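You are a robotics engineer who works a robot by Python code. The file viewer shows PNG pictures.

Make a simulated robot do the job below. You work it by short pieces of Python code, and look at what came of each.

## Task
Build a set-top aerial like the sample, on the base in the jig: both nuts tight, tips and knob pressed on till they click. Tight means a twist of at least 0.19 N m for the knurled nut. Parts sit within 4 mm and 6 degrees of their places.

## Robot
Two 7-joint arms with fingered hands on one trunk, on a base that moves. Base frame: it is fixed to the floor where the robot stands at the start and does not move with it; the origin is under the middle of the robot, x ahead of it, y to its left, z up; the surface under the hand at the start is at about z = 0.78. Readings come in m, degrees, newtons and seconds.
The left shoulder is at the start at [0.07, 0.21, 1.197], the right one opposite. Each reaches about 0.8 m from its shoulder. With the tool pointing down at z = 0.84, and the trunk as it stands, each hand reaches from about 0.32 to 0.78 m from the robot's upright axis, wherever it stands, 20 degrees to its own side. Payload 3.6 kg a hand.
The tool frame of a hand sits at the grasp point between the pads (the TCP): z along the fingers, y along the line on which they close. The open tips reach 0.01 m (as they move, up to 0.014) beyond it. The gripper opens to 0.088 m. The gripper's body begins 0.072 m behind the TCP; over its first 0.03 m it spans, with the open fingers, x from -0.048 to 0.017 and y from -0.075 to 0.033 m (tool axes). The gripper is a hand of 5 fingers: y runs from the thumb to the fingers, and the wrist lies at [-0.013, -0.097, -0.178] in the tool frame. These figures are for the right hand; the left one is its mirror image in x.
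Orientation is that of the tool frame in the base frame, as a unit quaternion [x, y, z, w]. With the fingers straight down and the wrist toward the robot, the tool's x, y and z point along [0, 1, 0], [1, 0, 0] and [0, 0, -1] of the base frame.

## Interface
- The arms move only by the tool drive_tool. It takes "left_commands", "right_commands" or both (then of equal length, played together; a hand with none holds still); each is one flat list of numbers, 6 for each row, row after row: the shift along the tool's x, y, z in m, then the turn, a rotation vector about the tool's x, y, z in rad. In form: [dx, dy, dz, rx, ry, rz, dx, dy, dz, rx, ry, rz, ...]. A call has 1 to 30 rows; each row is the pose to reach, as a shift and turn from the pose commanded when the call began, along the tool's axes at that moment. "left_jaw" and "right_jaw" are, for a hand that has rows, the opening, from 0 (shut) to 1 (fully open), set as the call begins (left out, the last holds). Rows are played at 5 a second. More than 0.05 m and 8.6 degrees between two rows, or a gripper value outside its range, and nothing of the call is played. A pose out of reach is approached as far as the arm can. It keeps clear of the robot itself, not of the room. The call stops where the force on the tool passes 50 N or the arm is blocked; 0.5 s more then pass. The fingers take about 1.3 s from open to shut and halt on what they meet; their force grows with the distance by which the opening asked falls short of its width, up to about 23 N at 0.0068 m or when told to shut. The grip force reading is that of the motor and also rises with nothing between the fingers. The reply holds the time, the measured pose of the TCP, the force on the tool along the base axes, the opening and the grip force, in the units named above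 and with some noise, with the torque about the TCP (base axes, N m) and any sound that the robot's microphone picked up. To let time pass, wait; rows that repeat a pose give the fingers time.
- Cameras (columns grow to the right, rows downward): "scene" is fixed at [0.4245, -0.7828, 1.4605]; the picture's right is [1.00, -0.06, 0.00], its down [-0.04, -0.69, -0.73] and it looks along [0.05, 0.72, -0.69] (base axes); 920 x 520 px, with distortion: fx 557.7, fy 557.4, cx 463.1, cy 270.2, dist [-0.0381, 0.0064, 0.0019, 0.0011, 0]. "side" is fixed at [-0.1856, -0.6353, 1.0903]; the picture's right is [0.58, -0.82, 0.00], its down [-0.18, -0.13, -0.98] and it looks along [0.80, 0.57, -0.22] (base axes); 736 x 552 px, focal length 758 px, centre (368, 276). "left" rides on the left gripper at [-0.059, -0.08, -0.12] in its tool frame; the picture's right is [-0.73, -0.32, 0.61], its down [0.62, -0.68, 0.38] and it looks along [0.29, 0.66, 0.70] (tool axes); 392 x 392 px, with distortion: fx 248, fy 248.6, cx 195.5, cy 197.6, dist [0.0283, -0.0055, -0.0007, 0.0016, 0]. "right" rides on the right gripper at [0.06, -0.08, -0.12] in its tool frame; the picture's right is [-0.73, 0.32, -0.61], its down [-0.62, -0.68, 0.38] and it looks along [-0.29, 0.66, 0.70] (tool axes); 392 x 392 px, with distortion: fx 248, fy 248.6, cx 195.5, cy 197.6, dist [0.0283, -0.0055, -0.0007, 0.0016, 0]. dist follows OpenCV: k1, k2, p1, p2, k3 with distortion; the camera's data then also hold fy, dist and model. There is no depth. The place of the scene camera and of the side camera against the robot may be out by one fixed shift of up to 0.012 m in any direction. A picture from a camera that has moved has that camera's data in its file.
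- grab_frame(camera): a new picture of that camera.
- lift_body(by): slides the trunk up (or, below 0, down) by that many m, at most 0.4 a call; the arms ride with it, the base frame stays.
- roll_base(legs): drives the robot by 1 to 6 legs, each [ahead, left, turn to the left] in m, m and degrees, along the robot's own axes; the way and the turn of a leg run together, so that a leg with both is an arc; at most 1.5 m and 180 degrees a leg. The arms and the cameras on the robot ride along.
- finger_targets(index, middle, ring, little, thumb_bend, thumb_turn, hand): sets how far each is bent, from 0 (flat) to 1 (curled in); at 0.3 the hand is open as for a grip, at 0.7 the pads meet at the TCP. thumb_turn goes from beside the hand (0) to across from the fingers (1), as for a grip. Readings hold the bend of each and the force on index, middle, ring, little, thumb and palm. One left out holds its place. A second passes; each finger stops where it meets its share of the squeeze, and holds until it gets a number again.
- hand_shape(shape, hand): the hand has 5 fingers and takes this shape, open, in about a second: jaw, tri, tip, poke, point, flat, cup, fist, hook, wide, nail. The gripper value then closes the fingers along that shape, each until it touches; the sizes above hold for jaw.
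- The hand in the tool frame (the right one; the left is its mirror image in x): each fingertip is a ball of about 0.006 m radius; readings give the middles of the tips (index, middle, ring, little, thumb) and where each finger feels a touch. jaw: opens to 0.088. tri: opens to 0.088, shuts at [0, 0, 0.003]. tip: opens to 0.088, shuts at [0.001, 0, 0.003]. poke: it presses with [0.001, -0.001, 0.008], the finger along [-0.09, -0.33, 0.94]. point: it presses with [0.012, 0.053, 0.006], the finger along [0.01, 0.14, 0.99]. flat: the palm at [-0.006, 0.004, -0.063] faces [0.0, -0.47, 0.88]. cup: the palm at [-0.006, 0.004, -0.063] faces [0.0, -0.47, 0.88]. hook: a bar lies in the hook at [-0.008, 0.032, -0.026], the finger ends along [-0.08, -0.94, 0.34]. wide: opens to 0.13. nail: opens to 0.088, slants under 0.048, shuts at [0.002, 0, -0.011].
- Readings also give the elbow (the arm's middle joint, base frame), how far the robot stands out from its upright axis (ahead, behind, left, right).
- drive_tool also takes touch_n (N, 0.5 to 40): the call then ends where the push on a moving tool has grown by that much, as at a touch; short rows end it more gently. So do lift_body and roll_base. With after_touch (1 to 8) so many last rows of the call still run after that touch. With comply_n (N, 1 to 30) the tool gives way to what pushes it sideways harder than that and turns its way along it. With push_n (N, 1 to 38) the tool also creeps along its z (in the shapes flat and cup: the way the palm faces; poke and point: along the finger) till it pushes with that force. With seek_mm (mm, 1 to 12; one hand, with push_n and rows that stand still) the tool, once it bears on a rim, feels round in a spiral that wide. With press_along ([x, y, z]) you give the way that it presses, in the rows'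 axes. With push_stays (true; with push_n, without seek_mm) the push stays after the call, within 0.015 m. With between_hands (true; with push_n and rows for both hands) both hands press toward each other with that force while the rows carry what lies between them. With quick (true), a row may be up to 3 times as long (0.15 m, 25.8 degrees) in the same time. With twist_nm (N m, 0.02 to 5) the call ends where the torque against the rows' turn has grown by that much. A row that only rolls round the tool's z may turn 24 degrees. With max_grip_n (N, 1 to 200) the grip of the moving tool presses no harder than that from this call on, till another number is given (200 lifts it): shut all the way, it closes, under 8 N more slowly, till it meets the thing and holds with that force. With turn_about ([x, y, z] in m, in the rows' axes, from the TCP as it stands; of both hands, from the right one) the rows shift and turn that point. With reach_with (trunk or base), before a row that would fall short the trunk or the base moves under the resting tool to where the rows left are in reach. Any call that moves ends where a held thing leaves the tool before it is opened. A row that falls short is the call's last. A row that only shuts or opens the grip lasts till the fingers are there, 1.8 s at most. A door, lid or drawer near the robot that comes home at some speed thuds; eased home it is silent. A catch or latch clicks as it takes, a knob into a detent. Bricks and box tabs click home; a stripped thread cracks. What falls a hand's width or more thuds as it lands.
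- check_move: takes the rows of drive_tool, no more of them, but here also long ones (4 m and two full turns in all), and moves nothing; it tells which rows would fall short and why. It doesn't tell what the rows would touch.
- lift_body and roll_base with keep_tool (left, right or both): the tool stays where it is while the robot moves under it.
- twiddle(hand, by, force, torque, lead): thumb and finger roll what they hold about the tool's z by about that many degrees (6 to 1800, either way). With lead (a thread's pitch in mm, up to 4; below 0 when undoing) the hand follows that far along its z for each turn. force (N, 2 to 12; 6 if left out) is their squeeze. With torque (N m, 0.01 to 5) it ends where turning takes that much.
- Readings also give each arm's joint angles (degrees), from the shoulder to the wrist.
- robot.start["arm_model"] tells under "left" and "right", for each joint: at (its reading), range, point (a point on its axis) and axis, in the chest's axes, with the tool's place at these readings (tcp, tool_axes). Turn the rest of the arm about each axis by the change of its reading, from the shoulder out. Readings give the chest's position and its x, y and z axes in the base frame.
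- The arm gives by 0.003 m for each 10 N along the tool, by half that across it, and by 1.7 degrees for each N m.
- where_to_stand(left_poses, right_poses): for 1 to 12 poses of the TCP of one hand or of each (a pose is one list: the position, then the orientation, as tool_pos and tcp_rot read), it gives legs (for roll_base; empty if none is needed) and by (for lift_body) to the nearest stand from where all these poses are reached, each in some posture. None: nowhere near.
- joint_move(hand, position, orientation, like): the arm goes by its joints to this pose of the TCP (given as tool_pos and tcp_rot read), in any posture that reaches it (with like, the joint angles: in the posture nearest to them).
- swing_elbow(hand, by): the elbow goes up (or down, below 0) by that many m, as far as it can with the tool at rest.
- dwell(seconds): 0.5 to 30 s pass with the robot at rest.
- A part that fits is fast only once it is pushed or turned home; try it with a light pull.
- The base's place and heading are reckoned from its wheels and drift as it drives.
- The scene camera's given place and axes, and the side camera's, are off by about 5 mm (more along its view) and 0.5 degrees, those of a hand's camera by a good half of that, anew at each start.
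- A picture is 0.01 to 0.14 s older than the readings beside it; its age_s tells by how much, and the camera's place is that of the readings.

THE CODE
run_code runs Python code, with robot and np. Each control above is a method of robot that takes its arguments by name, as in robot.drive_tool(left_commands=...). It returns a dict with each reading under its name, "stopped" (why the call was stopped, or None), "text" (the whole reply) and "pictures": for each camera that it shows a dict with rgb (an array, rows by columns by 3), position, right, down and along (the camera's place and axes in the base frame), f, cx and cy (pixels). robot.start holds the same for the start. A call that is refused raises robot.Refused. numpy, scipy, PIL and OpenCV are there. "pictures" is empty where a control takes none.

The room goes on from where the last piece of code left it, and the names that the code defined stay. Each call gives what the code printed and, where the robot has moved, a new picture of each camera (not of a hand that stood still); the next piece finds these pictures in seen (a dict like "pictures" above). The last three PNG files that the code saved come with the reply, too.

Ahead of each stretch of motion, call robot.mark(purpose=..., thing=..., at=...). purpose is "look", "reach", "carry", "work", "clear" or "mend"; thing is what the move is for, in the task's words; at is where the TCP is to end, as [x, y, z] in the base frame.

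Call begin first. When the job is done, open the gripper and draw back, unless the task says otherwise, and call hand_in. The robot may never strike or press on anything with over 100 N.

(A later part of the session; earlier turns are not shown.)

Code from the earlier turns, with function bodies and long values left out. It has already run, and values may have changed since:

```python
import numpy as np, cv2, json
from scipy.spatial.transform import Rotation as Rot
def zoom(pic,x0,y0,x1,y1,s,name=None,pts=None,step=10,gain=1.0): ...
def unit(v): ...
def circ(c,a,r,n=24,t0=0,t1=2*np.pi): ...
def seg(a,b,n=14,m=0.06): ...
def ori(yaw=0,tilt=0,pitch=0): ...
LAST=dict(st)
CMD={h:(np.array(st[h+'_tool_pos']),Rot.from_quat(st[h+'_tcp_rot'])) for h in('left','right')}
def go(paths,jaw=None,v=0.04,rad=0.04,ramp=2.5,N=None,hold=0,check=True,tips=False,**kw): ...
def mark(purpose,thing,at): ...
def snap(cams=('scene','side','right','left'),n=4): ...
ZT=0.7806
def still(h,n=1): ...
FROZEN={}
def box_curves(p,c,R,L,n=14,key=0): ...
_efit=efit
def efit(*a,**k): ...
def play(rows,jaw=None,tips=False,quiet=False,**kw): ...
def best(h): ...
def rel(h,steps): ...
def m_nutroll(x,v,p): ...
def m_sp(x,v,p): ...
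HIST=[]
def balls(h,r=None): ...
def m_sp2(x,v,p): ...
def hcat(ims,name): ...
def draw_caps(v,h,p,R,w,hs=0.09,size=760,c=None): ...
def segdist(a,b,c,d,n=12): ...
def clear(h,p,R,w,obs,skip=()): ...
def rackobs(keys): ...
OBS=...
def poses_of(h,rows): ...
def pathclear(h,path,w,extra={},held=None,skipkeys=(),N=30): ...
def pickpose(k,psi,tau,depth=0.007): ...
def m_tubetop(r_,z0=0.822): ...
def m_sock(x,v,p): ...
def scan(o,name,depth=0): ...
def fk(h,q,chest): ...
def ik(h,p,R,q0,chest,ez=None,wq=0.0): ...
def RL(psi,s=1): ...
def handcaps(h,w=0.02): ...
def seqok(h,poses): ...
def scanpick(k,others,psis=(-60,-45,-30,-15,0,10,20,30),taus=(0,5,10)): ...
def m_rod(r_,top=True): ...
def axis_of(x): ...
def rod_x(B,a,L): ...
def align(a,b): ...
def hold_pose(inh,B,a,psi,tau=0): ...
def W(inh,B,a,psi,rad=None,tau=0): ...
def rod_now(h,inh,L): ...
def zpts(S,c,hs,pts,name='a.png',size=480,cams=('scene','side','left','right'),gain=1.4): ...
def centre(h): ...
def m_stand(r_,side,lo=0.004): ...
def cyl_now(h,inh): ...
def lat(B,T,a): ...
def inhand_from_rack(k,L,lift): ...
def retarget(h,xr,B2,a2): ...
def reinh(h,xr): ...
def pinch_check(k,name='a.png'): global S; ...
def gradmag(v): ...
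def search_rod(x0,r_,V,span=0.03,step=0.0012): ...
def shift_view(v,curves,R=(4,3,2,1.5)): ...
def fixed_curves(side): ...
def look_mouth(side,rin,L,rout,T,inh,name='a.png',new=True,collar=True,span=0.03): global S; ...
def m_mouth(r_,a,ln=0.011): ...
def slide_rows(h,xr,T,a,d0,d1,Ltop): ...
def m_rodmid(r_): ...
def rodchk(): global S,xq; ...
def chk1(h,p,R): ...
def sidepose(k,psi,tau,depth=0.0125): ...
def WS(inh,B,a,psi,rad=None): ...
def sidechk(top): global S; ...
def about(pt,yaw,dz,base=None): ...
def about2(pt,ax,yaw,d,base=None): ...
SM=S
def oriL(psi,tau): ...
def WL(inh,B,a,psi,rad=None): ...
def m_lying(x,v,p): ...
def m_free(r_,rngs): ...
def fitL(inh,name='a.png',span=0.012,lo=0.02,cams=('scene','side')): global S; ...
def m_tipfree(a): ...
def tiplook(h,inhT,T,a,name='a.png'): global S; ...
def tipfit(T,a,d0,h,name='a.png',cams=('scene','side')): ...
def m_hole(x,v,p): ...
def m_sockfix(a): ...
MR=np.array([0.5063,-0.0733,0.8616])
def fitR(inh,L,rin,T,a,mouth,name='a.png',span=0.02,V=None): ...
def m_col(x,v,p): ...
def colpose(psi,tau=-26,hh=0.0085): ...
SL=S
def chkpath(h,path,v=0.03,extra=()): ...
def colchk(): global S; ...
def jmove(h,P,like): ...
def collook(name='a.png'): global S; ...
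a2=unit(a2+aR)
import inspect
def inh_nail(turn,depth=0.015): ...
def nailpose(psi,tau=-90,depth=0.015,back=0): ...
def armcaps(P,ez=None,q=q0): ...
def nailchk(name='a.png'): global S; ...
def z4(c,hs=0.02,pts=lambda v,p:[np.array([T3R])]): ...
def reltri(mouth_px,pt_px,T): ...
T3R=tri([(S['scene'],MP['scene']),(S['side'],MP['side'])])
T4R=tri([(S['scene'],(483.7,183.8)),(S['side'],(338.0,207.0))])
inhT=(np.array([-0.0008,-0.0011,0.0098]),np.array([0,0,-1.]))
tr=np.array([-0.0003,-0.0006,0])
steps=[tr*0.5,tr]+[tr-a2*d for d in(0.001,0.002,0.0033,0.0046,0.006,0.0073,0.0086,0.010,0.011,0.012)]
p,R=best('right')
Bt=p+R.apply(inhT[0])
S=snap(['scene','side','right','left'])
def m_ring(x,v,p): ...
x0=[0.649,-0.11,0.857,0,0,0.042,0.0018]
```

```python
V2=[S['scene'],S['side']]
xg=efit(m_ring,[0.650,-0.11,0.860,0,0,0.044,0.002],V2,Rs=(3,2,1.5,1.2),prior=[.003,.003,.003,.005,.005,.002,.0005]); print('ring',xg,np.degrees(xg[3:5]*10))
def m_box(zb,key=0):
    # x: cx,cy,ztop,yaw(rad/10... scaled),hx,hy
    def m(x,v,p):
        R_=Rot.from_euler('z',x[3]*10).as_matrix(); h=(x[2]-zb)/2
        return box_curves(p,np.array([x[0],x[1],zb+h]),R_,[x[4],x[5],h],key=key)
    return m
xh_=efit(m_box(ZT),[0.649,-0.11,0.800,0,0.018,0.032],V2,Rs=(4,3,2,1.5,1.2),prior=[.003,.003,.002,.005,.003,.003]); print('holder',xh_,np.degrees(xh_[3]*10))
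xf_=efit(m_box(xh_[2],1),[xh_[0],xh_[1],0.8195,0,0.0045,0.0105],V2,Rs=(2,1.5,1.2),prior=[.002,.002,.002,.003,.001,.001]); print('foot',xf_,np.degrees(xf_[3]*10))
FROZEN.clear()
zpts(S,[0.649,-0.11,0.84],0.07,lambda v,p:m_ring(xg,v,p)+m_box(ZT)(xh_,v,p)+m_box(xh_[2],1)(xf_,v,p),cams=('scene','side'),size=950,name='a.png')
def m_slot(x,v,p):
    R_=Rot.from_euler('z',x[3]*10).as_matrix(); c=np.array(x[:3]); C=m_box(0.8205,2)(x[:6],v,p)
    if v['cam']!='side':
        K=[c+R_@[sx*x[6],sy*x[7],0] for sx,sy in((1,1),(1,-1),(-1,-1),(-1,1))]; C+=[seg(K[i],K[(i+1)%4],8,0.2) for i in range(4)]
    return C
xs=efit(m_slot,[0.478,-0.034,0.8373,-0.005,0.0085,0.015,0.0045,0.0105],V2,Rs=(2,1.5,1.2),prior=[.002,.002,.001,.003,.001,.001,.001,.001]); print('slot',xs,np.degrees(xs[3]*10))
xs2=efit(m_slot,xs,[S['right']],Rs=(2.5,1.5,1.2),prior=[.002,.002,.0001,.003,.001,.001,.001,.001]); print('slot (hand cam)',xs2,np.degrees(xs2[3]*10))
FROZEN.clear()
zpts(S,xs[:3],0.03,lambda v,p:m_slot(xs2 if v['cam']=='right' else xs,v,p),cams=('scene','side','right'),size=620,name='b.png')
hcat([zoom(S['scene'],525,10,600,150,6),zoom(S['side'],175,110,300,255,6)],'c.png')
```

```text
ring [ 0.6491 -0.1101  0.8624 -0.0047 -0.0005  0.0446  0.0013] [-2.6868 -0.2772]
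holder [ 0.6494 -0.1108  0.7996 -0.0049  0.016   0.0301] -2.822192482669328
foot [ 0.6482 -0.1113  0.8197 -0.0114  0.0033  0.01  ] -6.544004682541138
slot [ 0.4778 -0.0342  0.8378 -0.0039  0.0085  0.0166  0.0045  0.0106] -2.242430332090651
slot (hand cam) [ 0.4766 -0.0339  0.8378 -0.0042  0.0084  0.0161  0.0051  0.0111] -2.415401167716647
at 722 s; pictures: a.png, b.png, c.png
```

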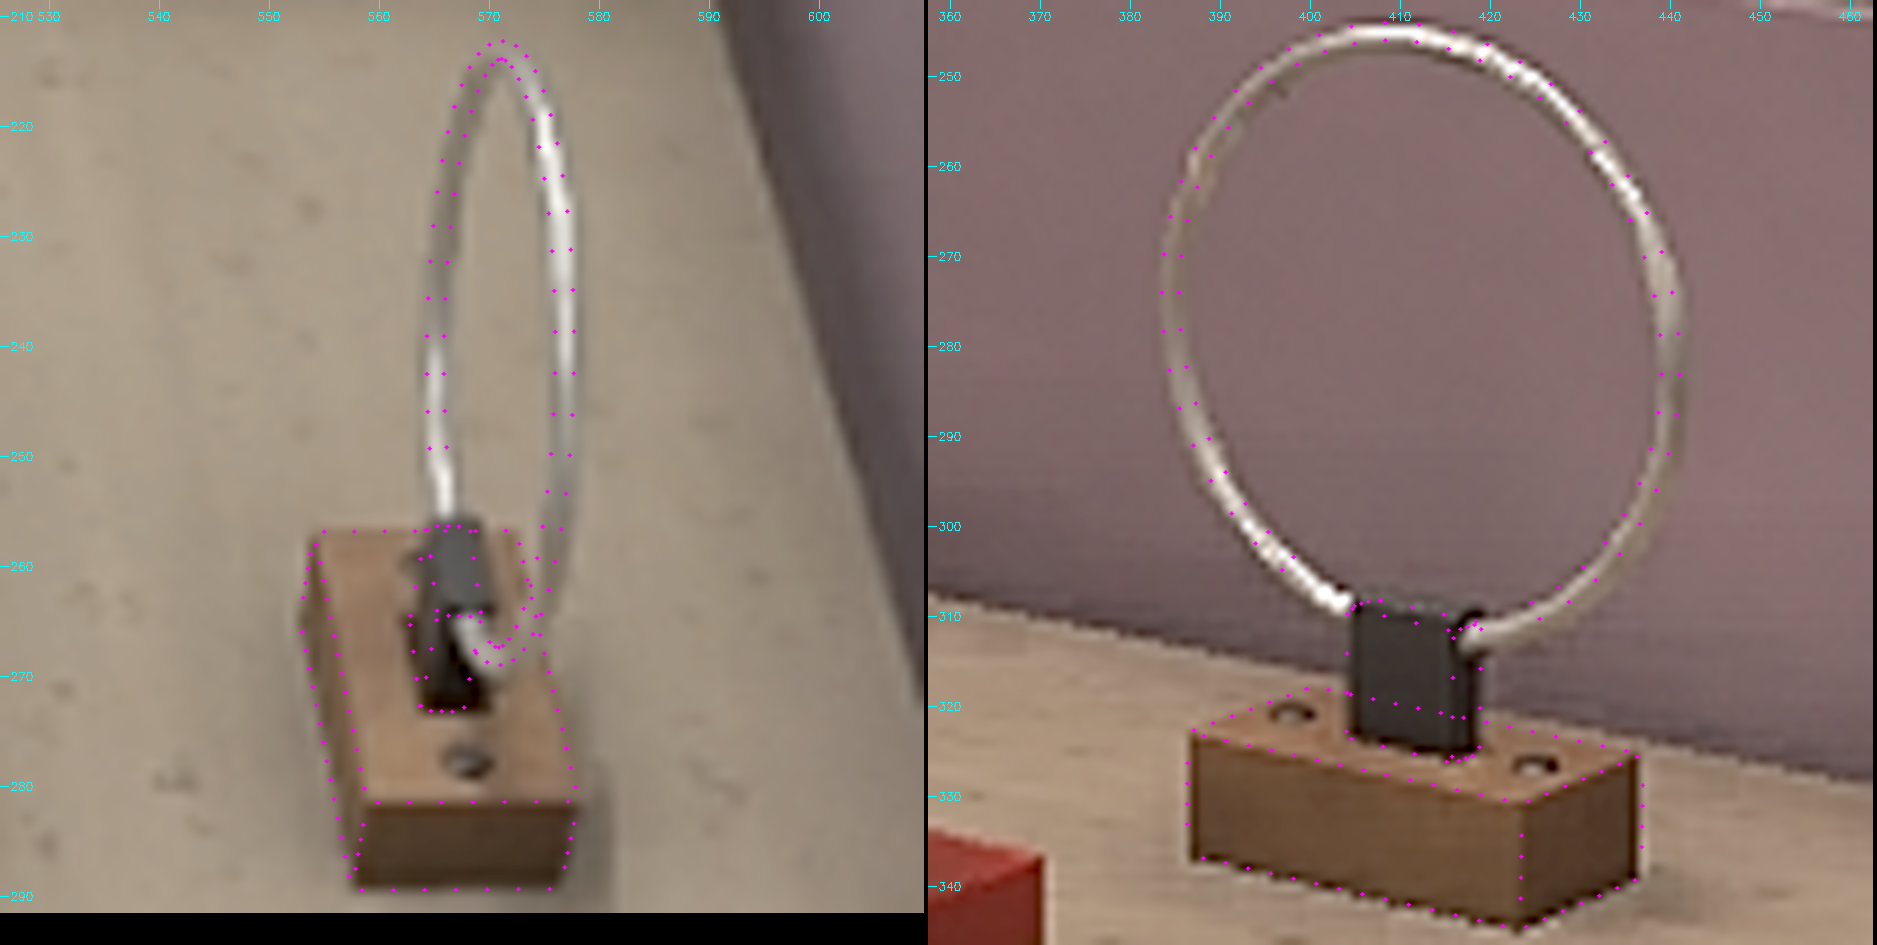

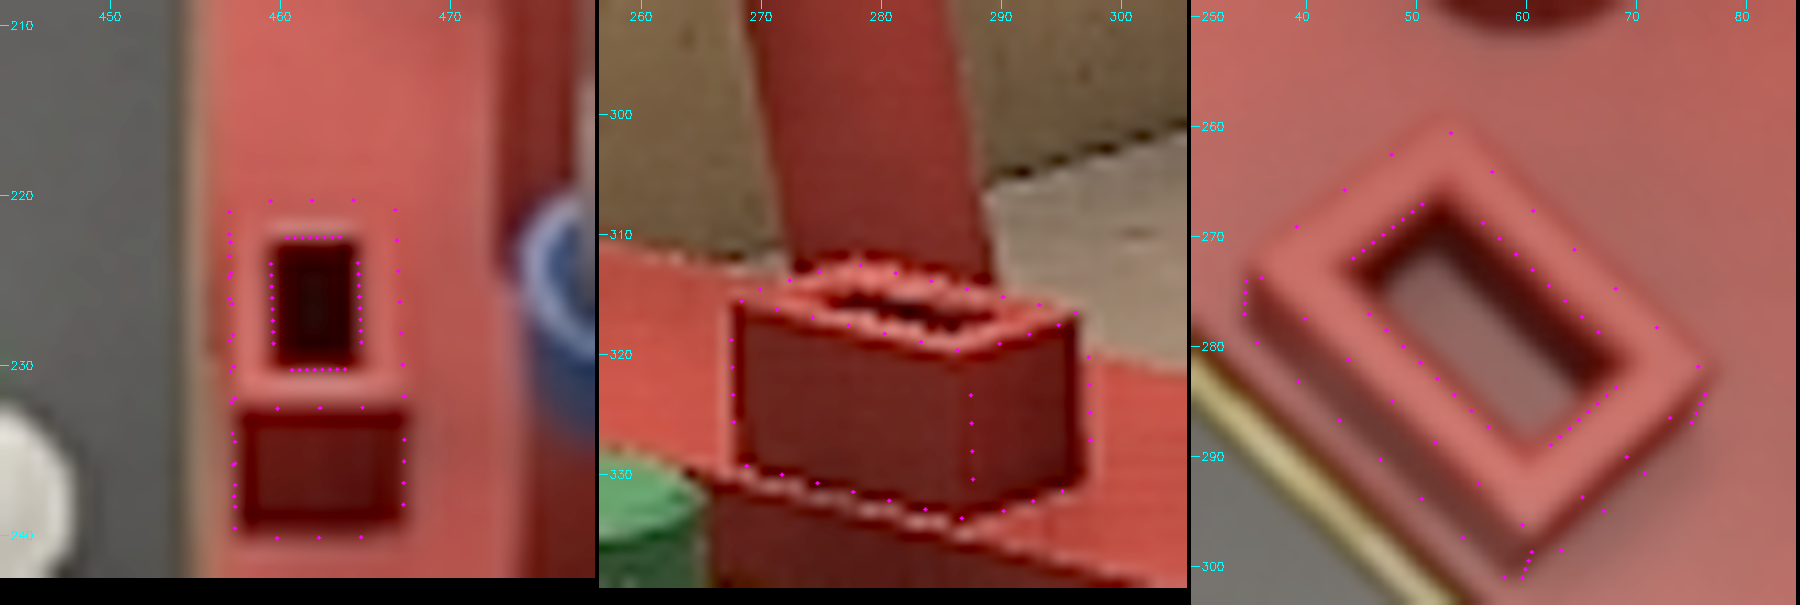

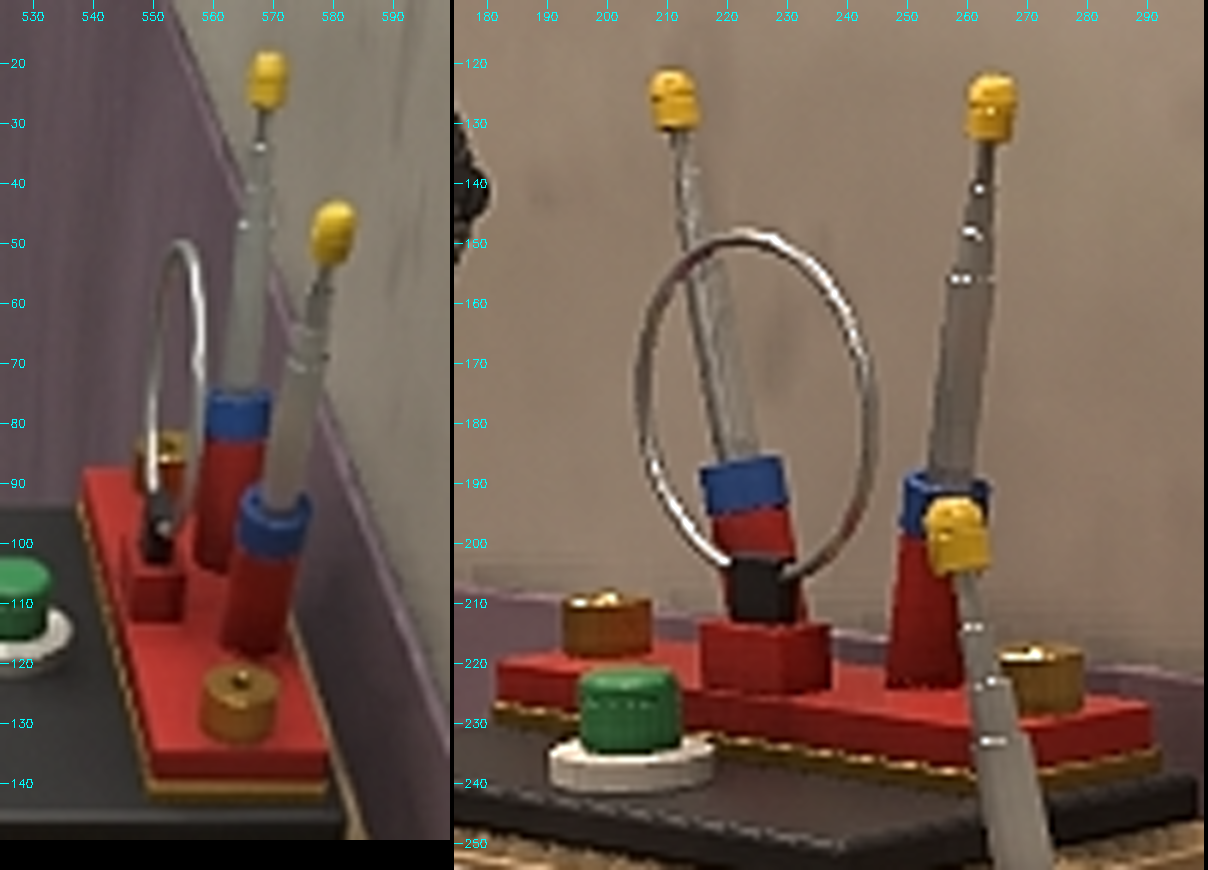

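```python
RT=np.array([xg[0],xg[1]-0.0003,xg[2]+xg[5]]); wl=np.array([0,-0.001,-0.001]); Rl=ori(-2.7,0); Pl=RT-Rl.apply(wl); print(RT,Pl)
OBS['rodR']=(tuple(MR),(0.5052,-0.0995,0.9735),0.0065)
SLOT=np.array([0.4778,-0.0342,0.8378]); Rs_=ori(-2.3,0); HL=RT[2]-0.788
Pend=SLOT+[0,0,HL-0.016]-Rs_.apply(wl); print(Pend)
p,R=CMD['right']
path=[(p+a2*0.035,R,0.025),(np.array([0.59,-0.11,0.995]),ori(3,-4),0.06),(Pl+[0,0,0.04],Rl,0.025),(Pl+[0,0,0.018],Rl)]
print(chkpath('right',path,0.03,extra=[(Pl,Rl),(Pl+[0,0,0.05],Rl),(np.array([0.57,-0.04,1.06]),Rl),(np.array([0.478,-0.034,1.06]),Rs_),(Pend,Rs_)]))
pathclear('right',path,0.024)
ob={k:OBS[k] for k in('rodL','rodR','sockL','sockR')}
for w in(0.0,0.02):
    print(w,[ (round(clear('right',Pend+[0,0,dz],Rs_,w,ob)[0]*1000,1),)+clear('right',Pend+[0,0,dz],Rs_,w,ob)[1:] for dz in(-0.004,0,0.02,0.05)])
```

```text
[ 0.6491 -0.1104  0.9069] [ 0.6501 -0.1104  0.9059]
[ 0.4788 -0.0342  0.9397]
every row is in reach
clear mm [(np.float64(3.5), 3, 'rodR', 1), (np.float64(18.1), 3, 'ring2', 29)]
0.0 [(np.float64(17.2), 14, 'rodR'), (np.float64(18.0), 14, 'rodR'), (np.float64(26.8), 14, 'rodR'), (np.float64(48.4), 11, 'rodR')]
0.02 [(np.float64(17.2), 14, 'rodR'), (np.float64(18.0), 14, 'rodR'), (np.float64(26.8), 14, 'rodR'), (np.float64(46.4), 6, 'rodR')]
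at 722 s; pictures: scene, side
```

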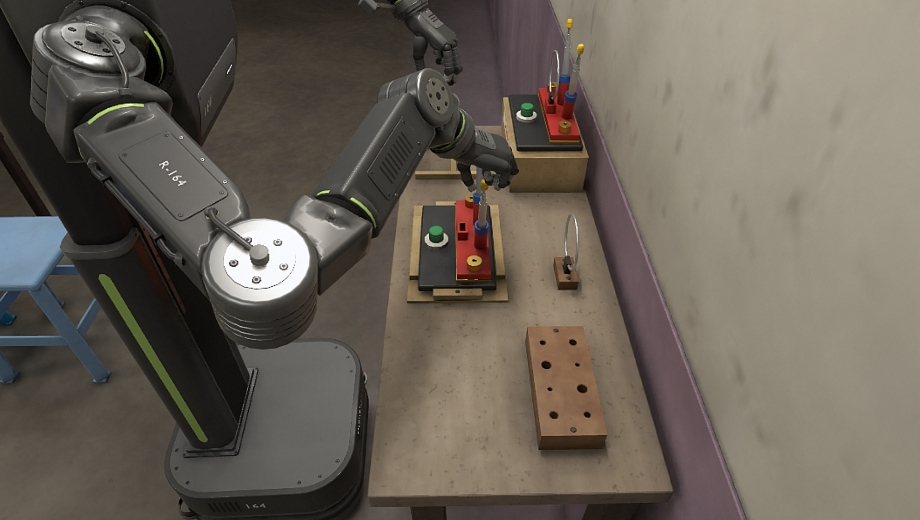

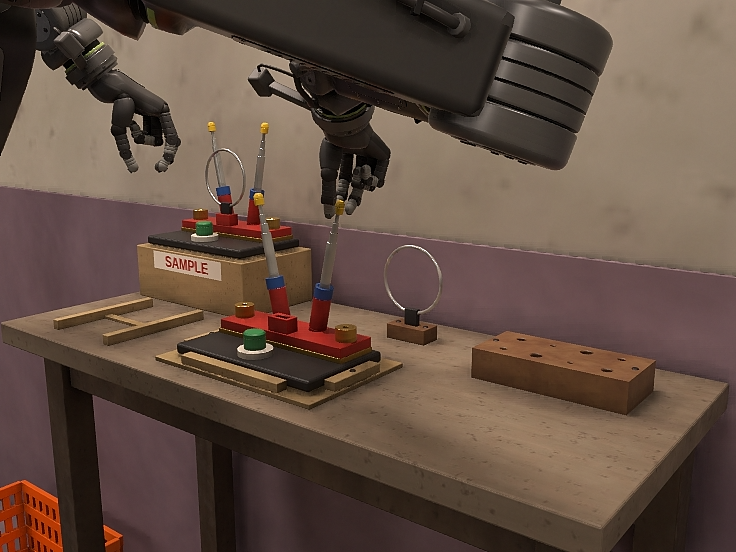

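```python
p,R=CMD['right']
path=[(p+a2*0.042,R,0.022),(np.array([0.59,-0.11,1.0]),ori(3,-4),0.06),(Pl+[0,0,0.04],Rl,0.025),(Pl,Rl)]
pathclear('right',path,0.024)
mark('reach','loop',Pl)
go({'right':path},v=0.026,ramp=3,tips=True)
S=snap(['scene','side','right']); HIST.append(S)
p,R=best('right'); print('ring top in tool',(R.inv().apply(RT-p)*1000).round(1)); Tt=p+R.apply(np.array(LAST['right_fingertips'])[[0,1,4]])
FROZEN.clear(); zpts(S,RT-[0,0,0.005],0.03,lambda v,p:m_ring(xg,v,p)+[Tt],cams=('scene','side','right'),size=620,name='a.png')
```

```text
clear mm [(np.float64(3.6), 3, 'rodR', 0), (np.float64(7.8), 3, 'ring2', 29)]
t 724.8 stopped: None
   right joints allow a turn about the tool's z of [70.0, -30.0]
  right [ 0.6509 -0.1121  0.9067] err mm [ 0.8 -1.7  0.8] deg [-0.08 -0.08 -0.22] F [0.2, 0.5, 0.1] T [-0.03, 0.01, -0.01] open 0.0251 grip 0.0 [0.0, 0.0, 0.1, 0.0, 0.0, 0.1]
    tips [[0.0076, 0.0187, 0.0026], [-0.0074, 0.0178, 0.0022], [-0.0211, -0.0057, -0.0472], [-0.0297, -0.007, -0.052], [0.0008, -0.0196, 0.0029]] joints [75.6, 27.4, -88.1, 77.9, -134.9, 62.9, -115.9]
ring top in tool [ 1.5 -1.9 -0.8]
at 725 s; pictures: scene, right, side, a.png
```

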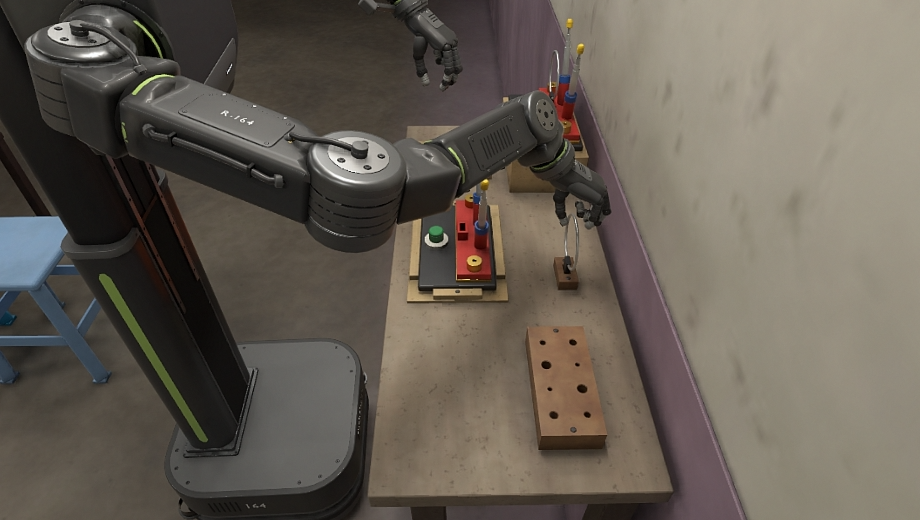

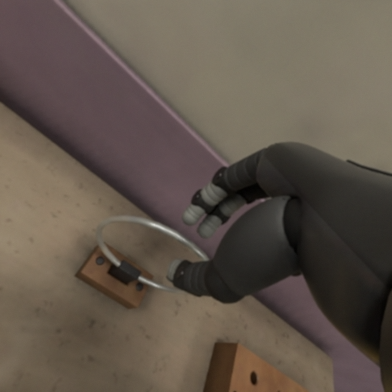

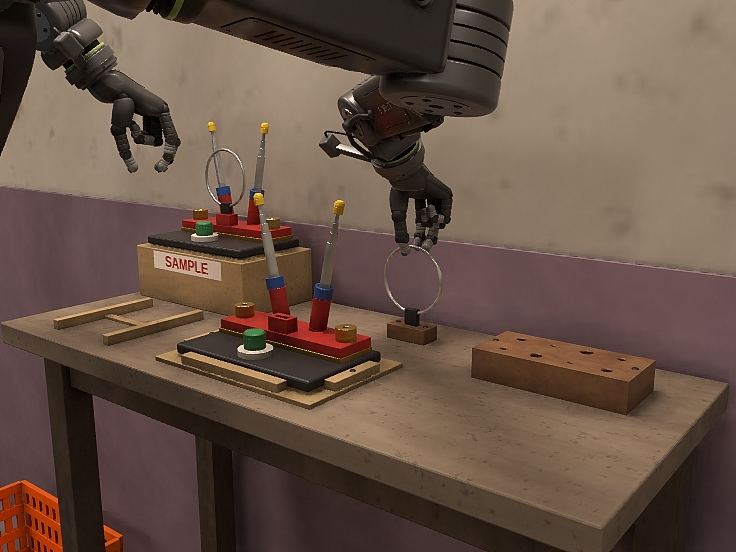

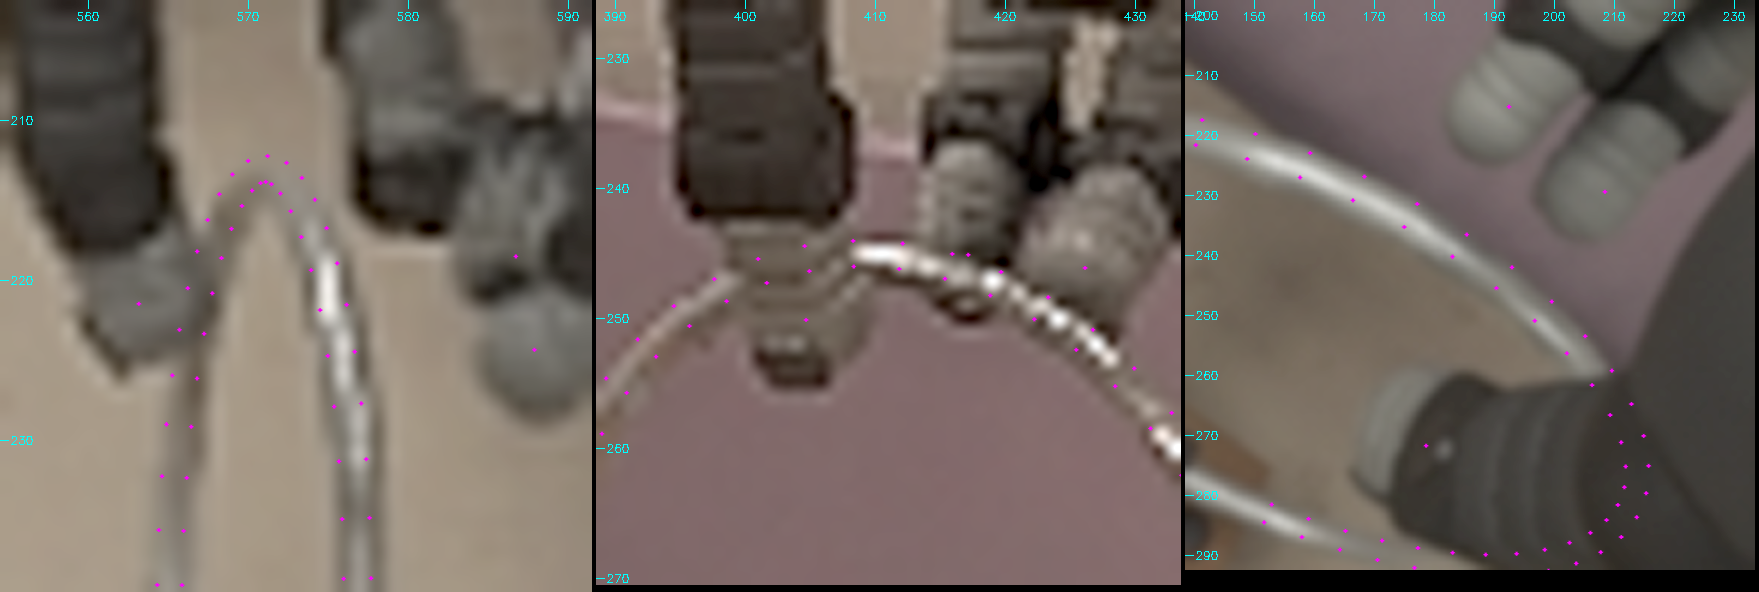

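```python
r=play(rel('right',[(-0.0005,0.001,0)]*6),jaw={'right':0},max_grip_n=3,tips=True)
def ringlook(x0,name='a.png',V=None,pr=[.003,.003,.003,.008,.008,.0002,.0001]):
    global S
    S=snap(['scene','side','right']); HIST.append(S)
    x=efit(m_ringh,x0,[S['scene'],S['side']],Rs=(3,2,1.5,1.2),prior=pr); return x
def m_ringh(x,v,p):
    c=np.array(x[:3]); n=unit([1,x[3]*10,x[4]*10]); C=circ(c,n,x[5],n=49)[:-1]
    T=np.cross(n,C-c); N=np.cross(T,C-p); N/=np.linalg.norm(N,axis=1)[:,None]
    if 'rk' not in FROZEN:
        i0=int(np.argmin(C[:,2])); FROZEN['rk']=([(i0+j)%48 for j in range(4,20)],[(i0+j)%48 for j in range(29,45)])
    return [(C+s*x[6]*N)[k] for k in FROZEN['rk'] for s in(1,-1)]
xg2=ringlook(xg); print(xg2,np.degrees(xg2[3:5]*10))
p,R=best('right'); Tt=p+R.apply(np.array(LAST['right_fingertips'])[[0,1,4]])
FROZEN.clear(); zpts(S,RT-[0,0,0.005],0.03,lambda v,p:m_ring(xg2,v,p)+[Tt],cams=('scene','side','right'),size=620,name='a.png')
```

```text
t 726.5 stopped: None
   left_mean force [0.06, 0.02, -0.02]
   right_mean force [0.06, 0.13, -0.05]
   right_touch [[0.0083, 0.0011, 0.0021], [-0.0071, 0.0002, 0.002], None, None, [0.0002, -0.0045, 0.0003]]
   right joints allow a turn about the tool's z of [70.0, -30.0]
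  right [ 0.6502 -0.1104  0.9058] err mm [ 0.6 -1.  -0.1] deg [-0.08 -0.08 -0.22] F [0.1, -0.3, -0.5] T [-0.01, -0.02, 0.04] open 0.0002 grip 2.7 [1.0, 2.4, 0.1, 0.1, 3.4, 0.0]
    tips [[0.0073, 0.0056, 0.0026], [-0.0077, 0.0044, 0.0039], [-0.021, -0.0061, -0.0491], [-0.0307, -0.0067, -0.0542], [0.0001, -0.0079, 0.0025]] joints [75.5, 27.3, -88.2, 78.1, -135.1, 63.0, -115.6]
[ 0.6507 -0.1082  0.8619 -0.0103  0.0013  0.0449  0.0012] [-5.8949  0.7223]
at 727 s; pictures: scene, right, side, a.png
```

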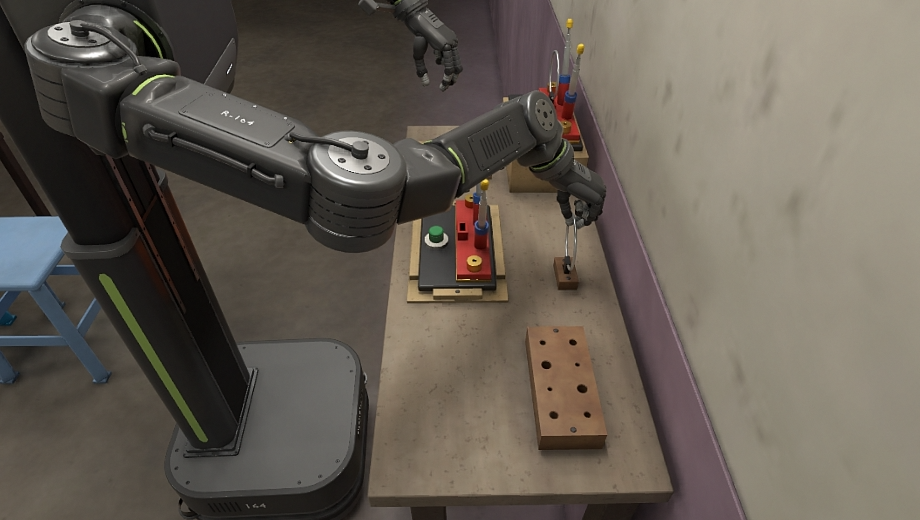

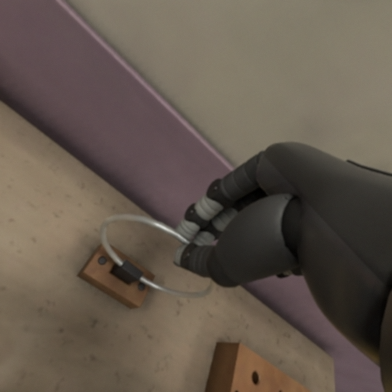

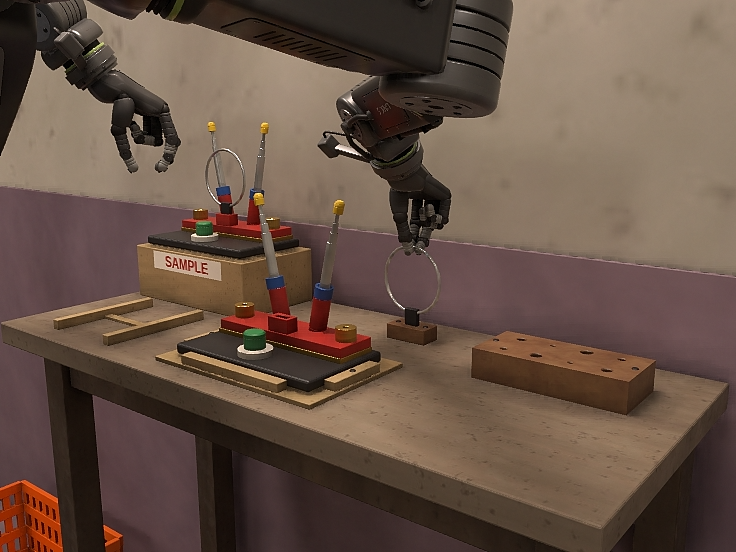

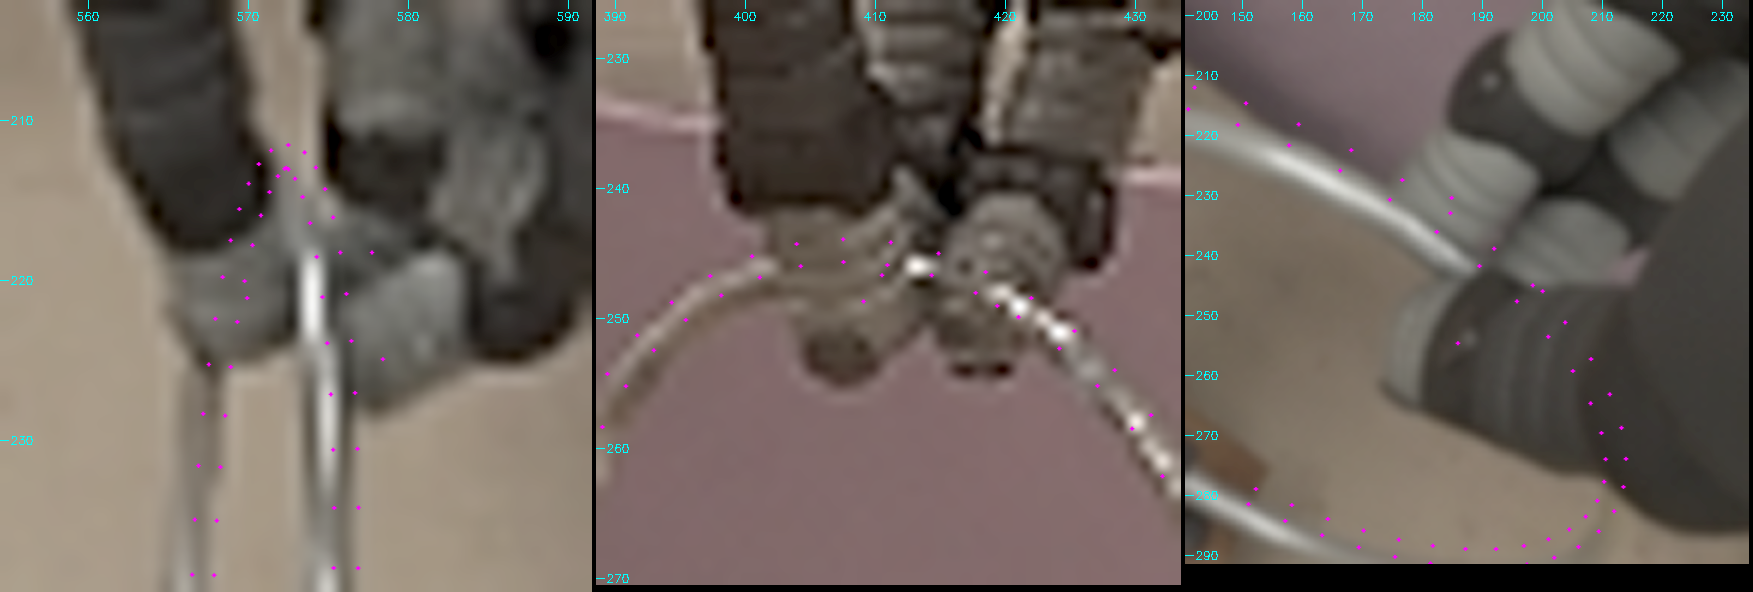

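```python
p,R=CMD['right']
mark('carry','loop',p+[0,0,0.03])
r=play(rel('right',[(0,0,0.002,0,0,2),(0,0,0.006,0,0,3.5),(0,0,0.012,0,0,4),(0,0,0.019,0,0,4),(0,0,0.026,0,0,4),(0,0,0.03,0,0,4)]),tips=True)
x0=xg2.copy(); x0[2]+=0.03; x0[3]=-0.004
xg3=ringlook(x0); print(xg3,np.degrees(xg3[3:5]*10))
FROZEN.clear(); zpts(S,xg3[:3]-[0,0,0.015],0.07,lambda v,p:m_ringh(xg3,v,p),cams=('scene','side'),size=950,name='a.png')
zpts(S,xg3[:3]-[0,0,0.058],0.025,None,cams=('scene','side','right'),size=620,name='b.png',gain=2)
```

```text
t 728.2 stopped: None
   right_touch [[0.0055, -0.0004, -0.0011], None, None, None, None]
   right joints allow a turn about the tool's z of [80.0, -30.0]
  right [ 0.6491 -0.1128  0.9346] err mm [-0.5 -3.4 -1.3] deg [-0.24  0.08 -0.17] F [0.4, 0.4, -0.8] T [0.01, 0.02, -0.03] open 0.0002 grip 2.6 [0.7, 0.1, 0.1, 0.0, 0.0, 0.0]
    tips [[0.0062, 0.0037, 0.0042], [-0.0087, 0.001, 0.0039], [-0.0215, -0.0047, -0.051], [-0.0316, -0.0057, -0.0565], [0.0006, -0.0056, 0.0018]] joints [78.2, 29.2, -87.3, 80.4, -131.0, 63.4, -121.0]
[ 0.6452 -0.1142  0.8973  0.0014 -0.0044  0.045   0.    ] [ 0.7934 -2.5026]
at 728 s; pictures: scene, right, side, a.png, b.png
```

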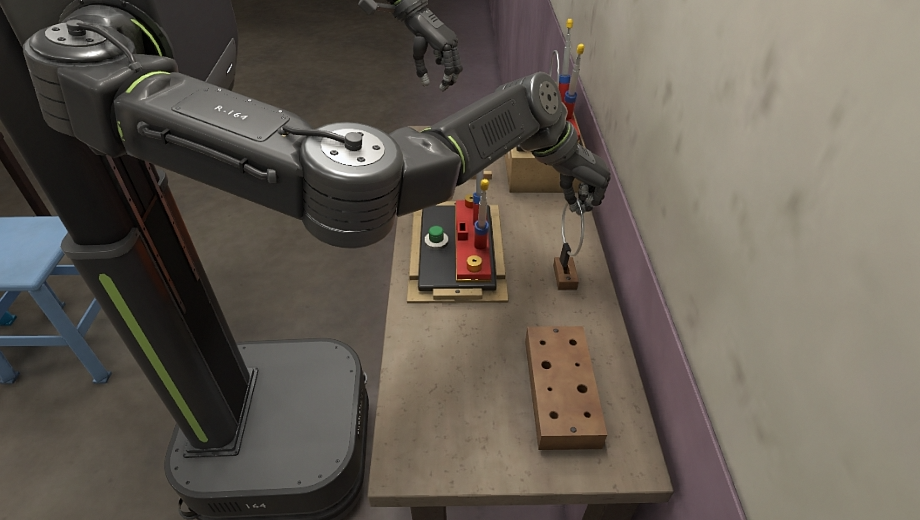

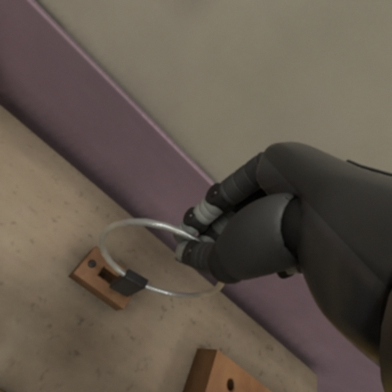

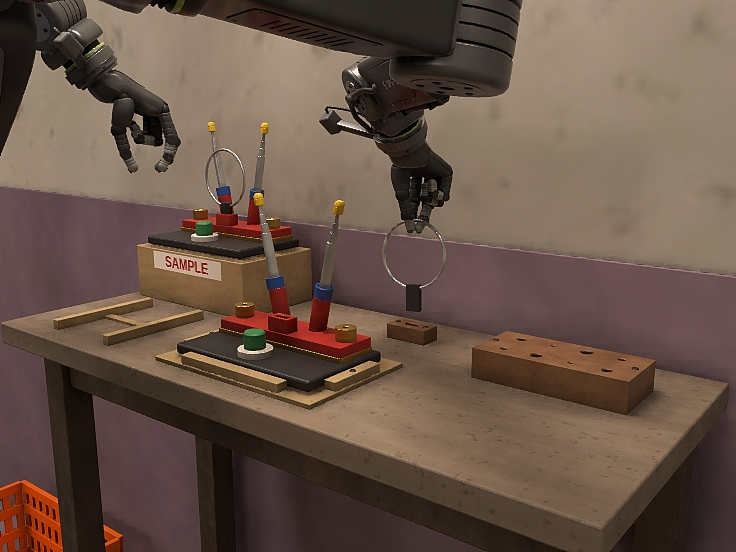

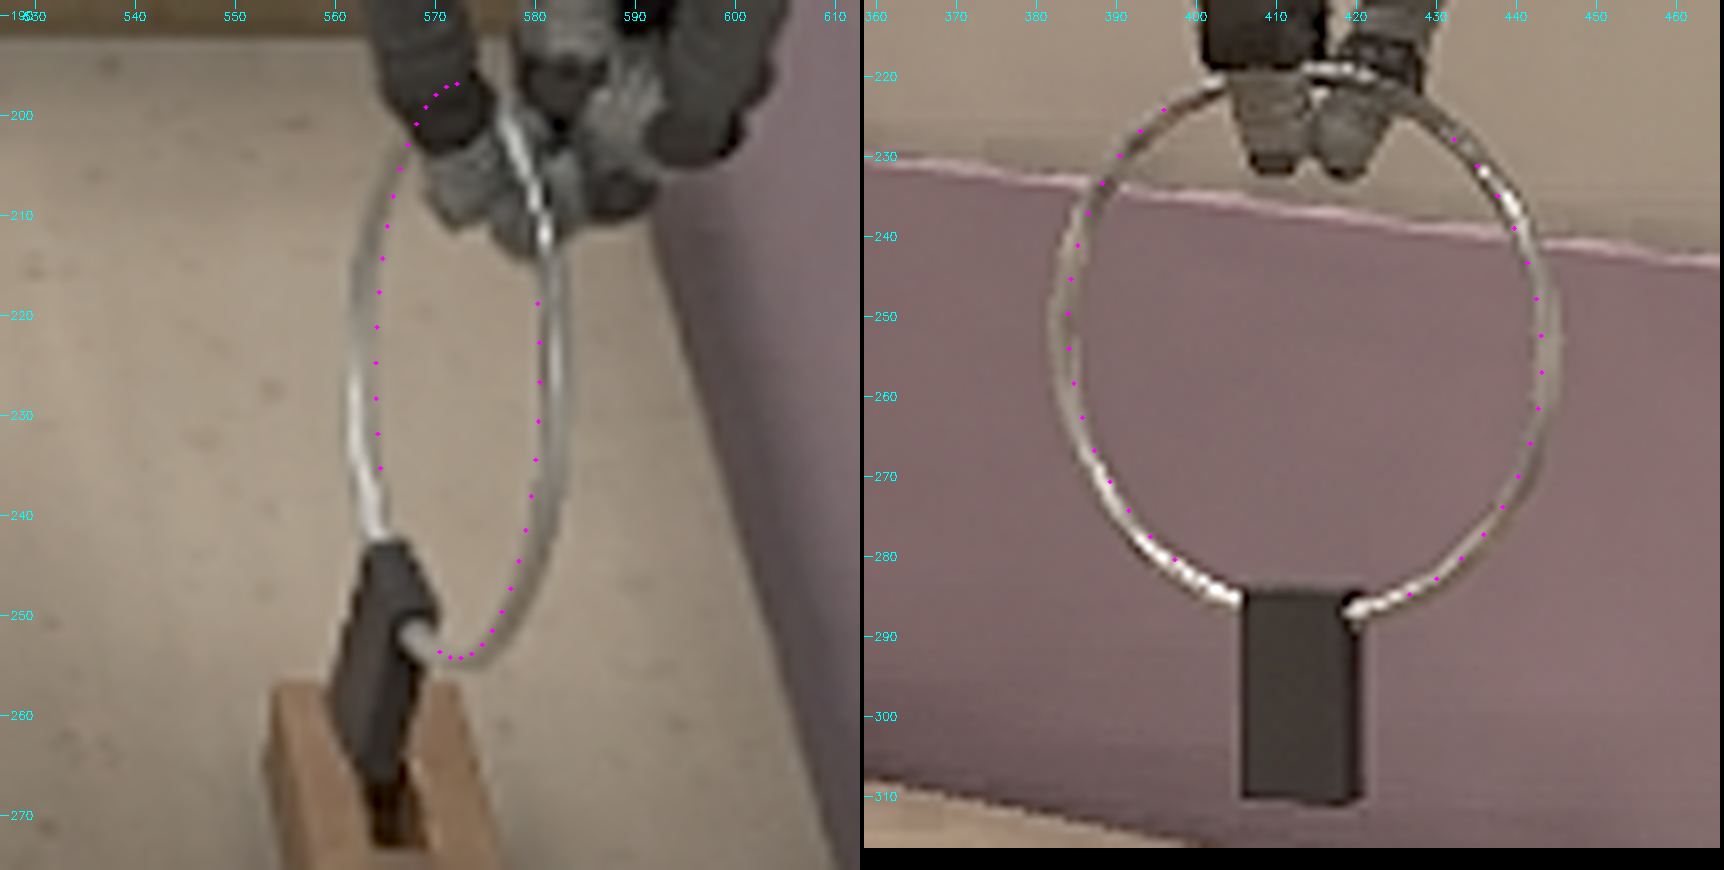

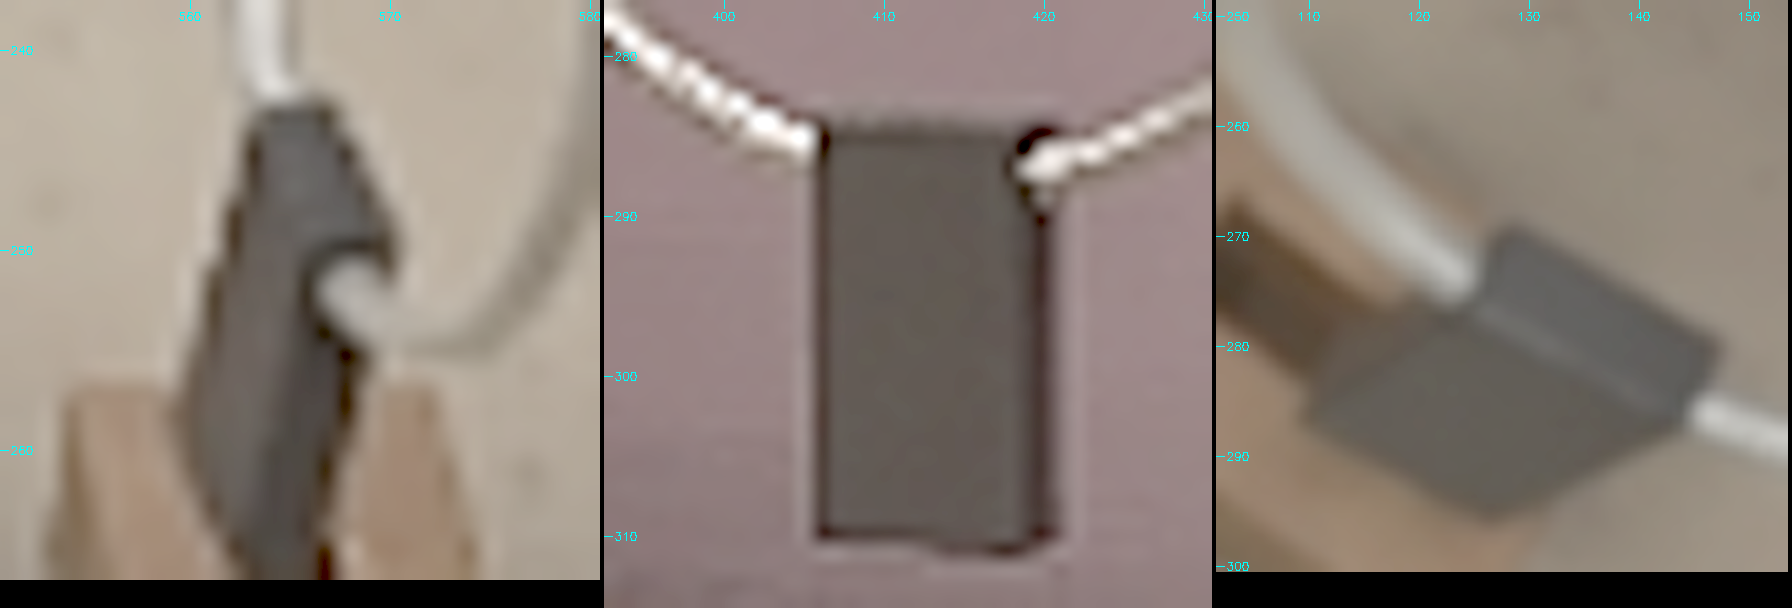

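```python
def loopR(x): return Rot.from_rotvec(np.array(x[3:6])*10)
LP=dict(R=0.045,rw=0.0016,top=-0.0423,bot=-0.0763,hx=0.004,hy=0.010)
def loop_model(foot=True,ring=True,free=False,idx=((4,19),(30,45))):
    def m(x,v,p):
        P=dict(LP)
        if free: P.update(top=x[6],bot=x[7],hx=x[8],hy=x[9])
        c=np.array(x[:3]); R_=loopR(x); out=[]
        if ring:
            for a,b in idx:
                th=np.arange(a,b)*2*np.pi/48; C=c+R_.apply(np.stack([0*th,P['R']*np.sin(th),-P['R']*np.cos(th)],1))
                T=np.cross(R_.apply([1,0,0]),C-c); N=np.cross(T,C-p); N/=np.linalg.norm(N,axis=1)[:,None]; out+=[C+P['rw']*N,C-P['rw']*N]
        if foot:
            out+=box_sil(p,c+R_.apply([0,0,(P['top']+P['bot'])/2]),R_.as_matrix(),np.array([P['hx'],P['hy'],(P['top']-P['bot'])/2]))
        return out
    return m
def box_sil(p,c,R,L):
    k=(p.tobytes(),'sil')
    if k not in FROZEN: q=R.T@(p-c); FROZEN[k]=np.where(q>L,1,np.where(q<-L,-1,0))
    sg=FROZEN[k]; out=[]
    for ax in range(3):
        o=[i for i in range(3) if i!=ax]
        for s0 in(1,-1):
            for s1 in(1,-1):
                if (s0==sg[o[0]])!=(s1==sg[o[1]]):
                    a=np.zeros(3);a[o[0]]=s0*L[o[0]];a[o[1]]=s1*L[o[1]];b=a.copy();a[ax]=-L[ax];b[ax]=L[ax]
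                    out.append(seg(c+R@a,c+R@b,[4,8,12][ax],[.25,.15,.15][ax]))
    return out
def footB(x): return np.array(x[:3])+loopR(x).apply([0,0,LP['bot']])
def loopfit(x0,V,name='a.png',show=True,Rs=(4,3,2,1.5,1.2),cams=('scene','side','right')):
    x=efit(loop_model(),x0,V,Rs=Rs,prior=[.004,.004,.004,.01,.01,.015]); p,R=best('right')
    print('centre',x[:3],'rot deg',np.degrees(x[3:6]*10).round(1),'foot bottom',footB(x),'top in tool',(R.inv().apply(x[:3]+loopR(x).apply([0,0,.045])-p)*1000).round(1))
    FROZEN.clear()
    if show: zpts(S,x[:3]-[0,0,0.018],0.068,lambda v,p:loop_model()(x,v,p),cams=cams,size=640,name=name)
    return x
xl=loopfit([0.645,-0.1135,0.897,0,0.004,0.012],[S['scene'],S['side'],S['right']])
xx=efit(loop_model(free=True),[*xl,LP['top'],LP['bot'],0.004,0.01],[S['scene'],S['side'],S['right']],Rs=(2,1.5,1.2),prior=[.002]*3+[.005]*3+[.002,.002,.001,.001]); print(xx)
S=snap(['scene','side','right']); HIST.append(S)
xl=loopfit(xl,[S['scene'],S['side'],S['right']],name='b.png')
```

```text
centre [ 0.645  -0.1142  0.8981] rot deg [-3.1  4.1  4.2] foot bottom [ 0.6397 -0.1185  0.8221] top in tool [ 0.3 -0.4 -7.8]
[ 0.6452 -0.1145  0.8971 -0.0059  0.0078  0.0066 -0.0407 -0.0753  0.004   0.0093]
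centre [ 0.6451 -0.1142  0.898 ] rot deg [-3.2  4.2  4.1] foot bottom [ 0.6397 -0.1186  0.8221] top in tool [ 0.4 -0.4 -7.8]
at 728 s; pictures: a.png, b.png
```

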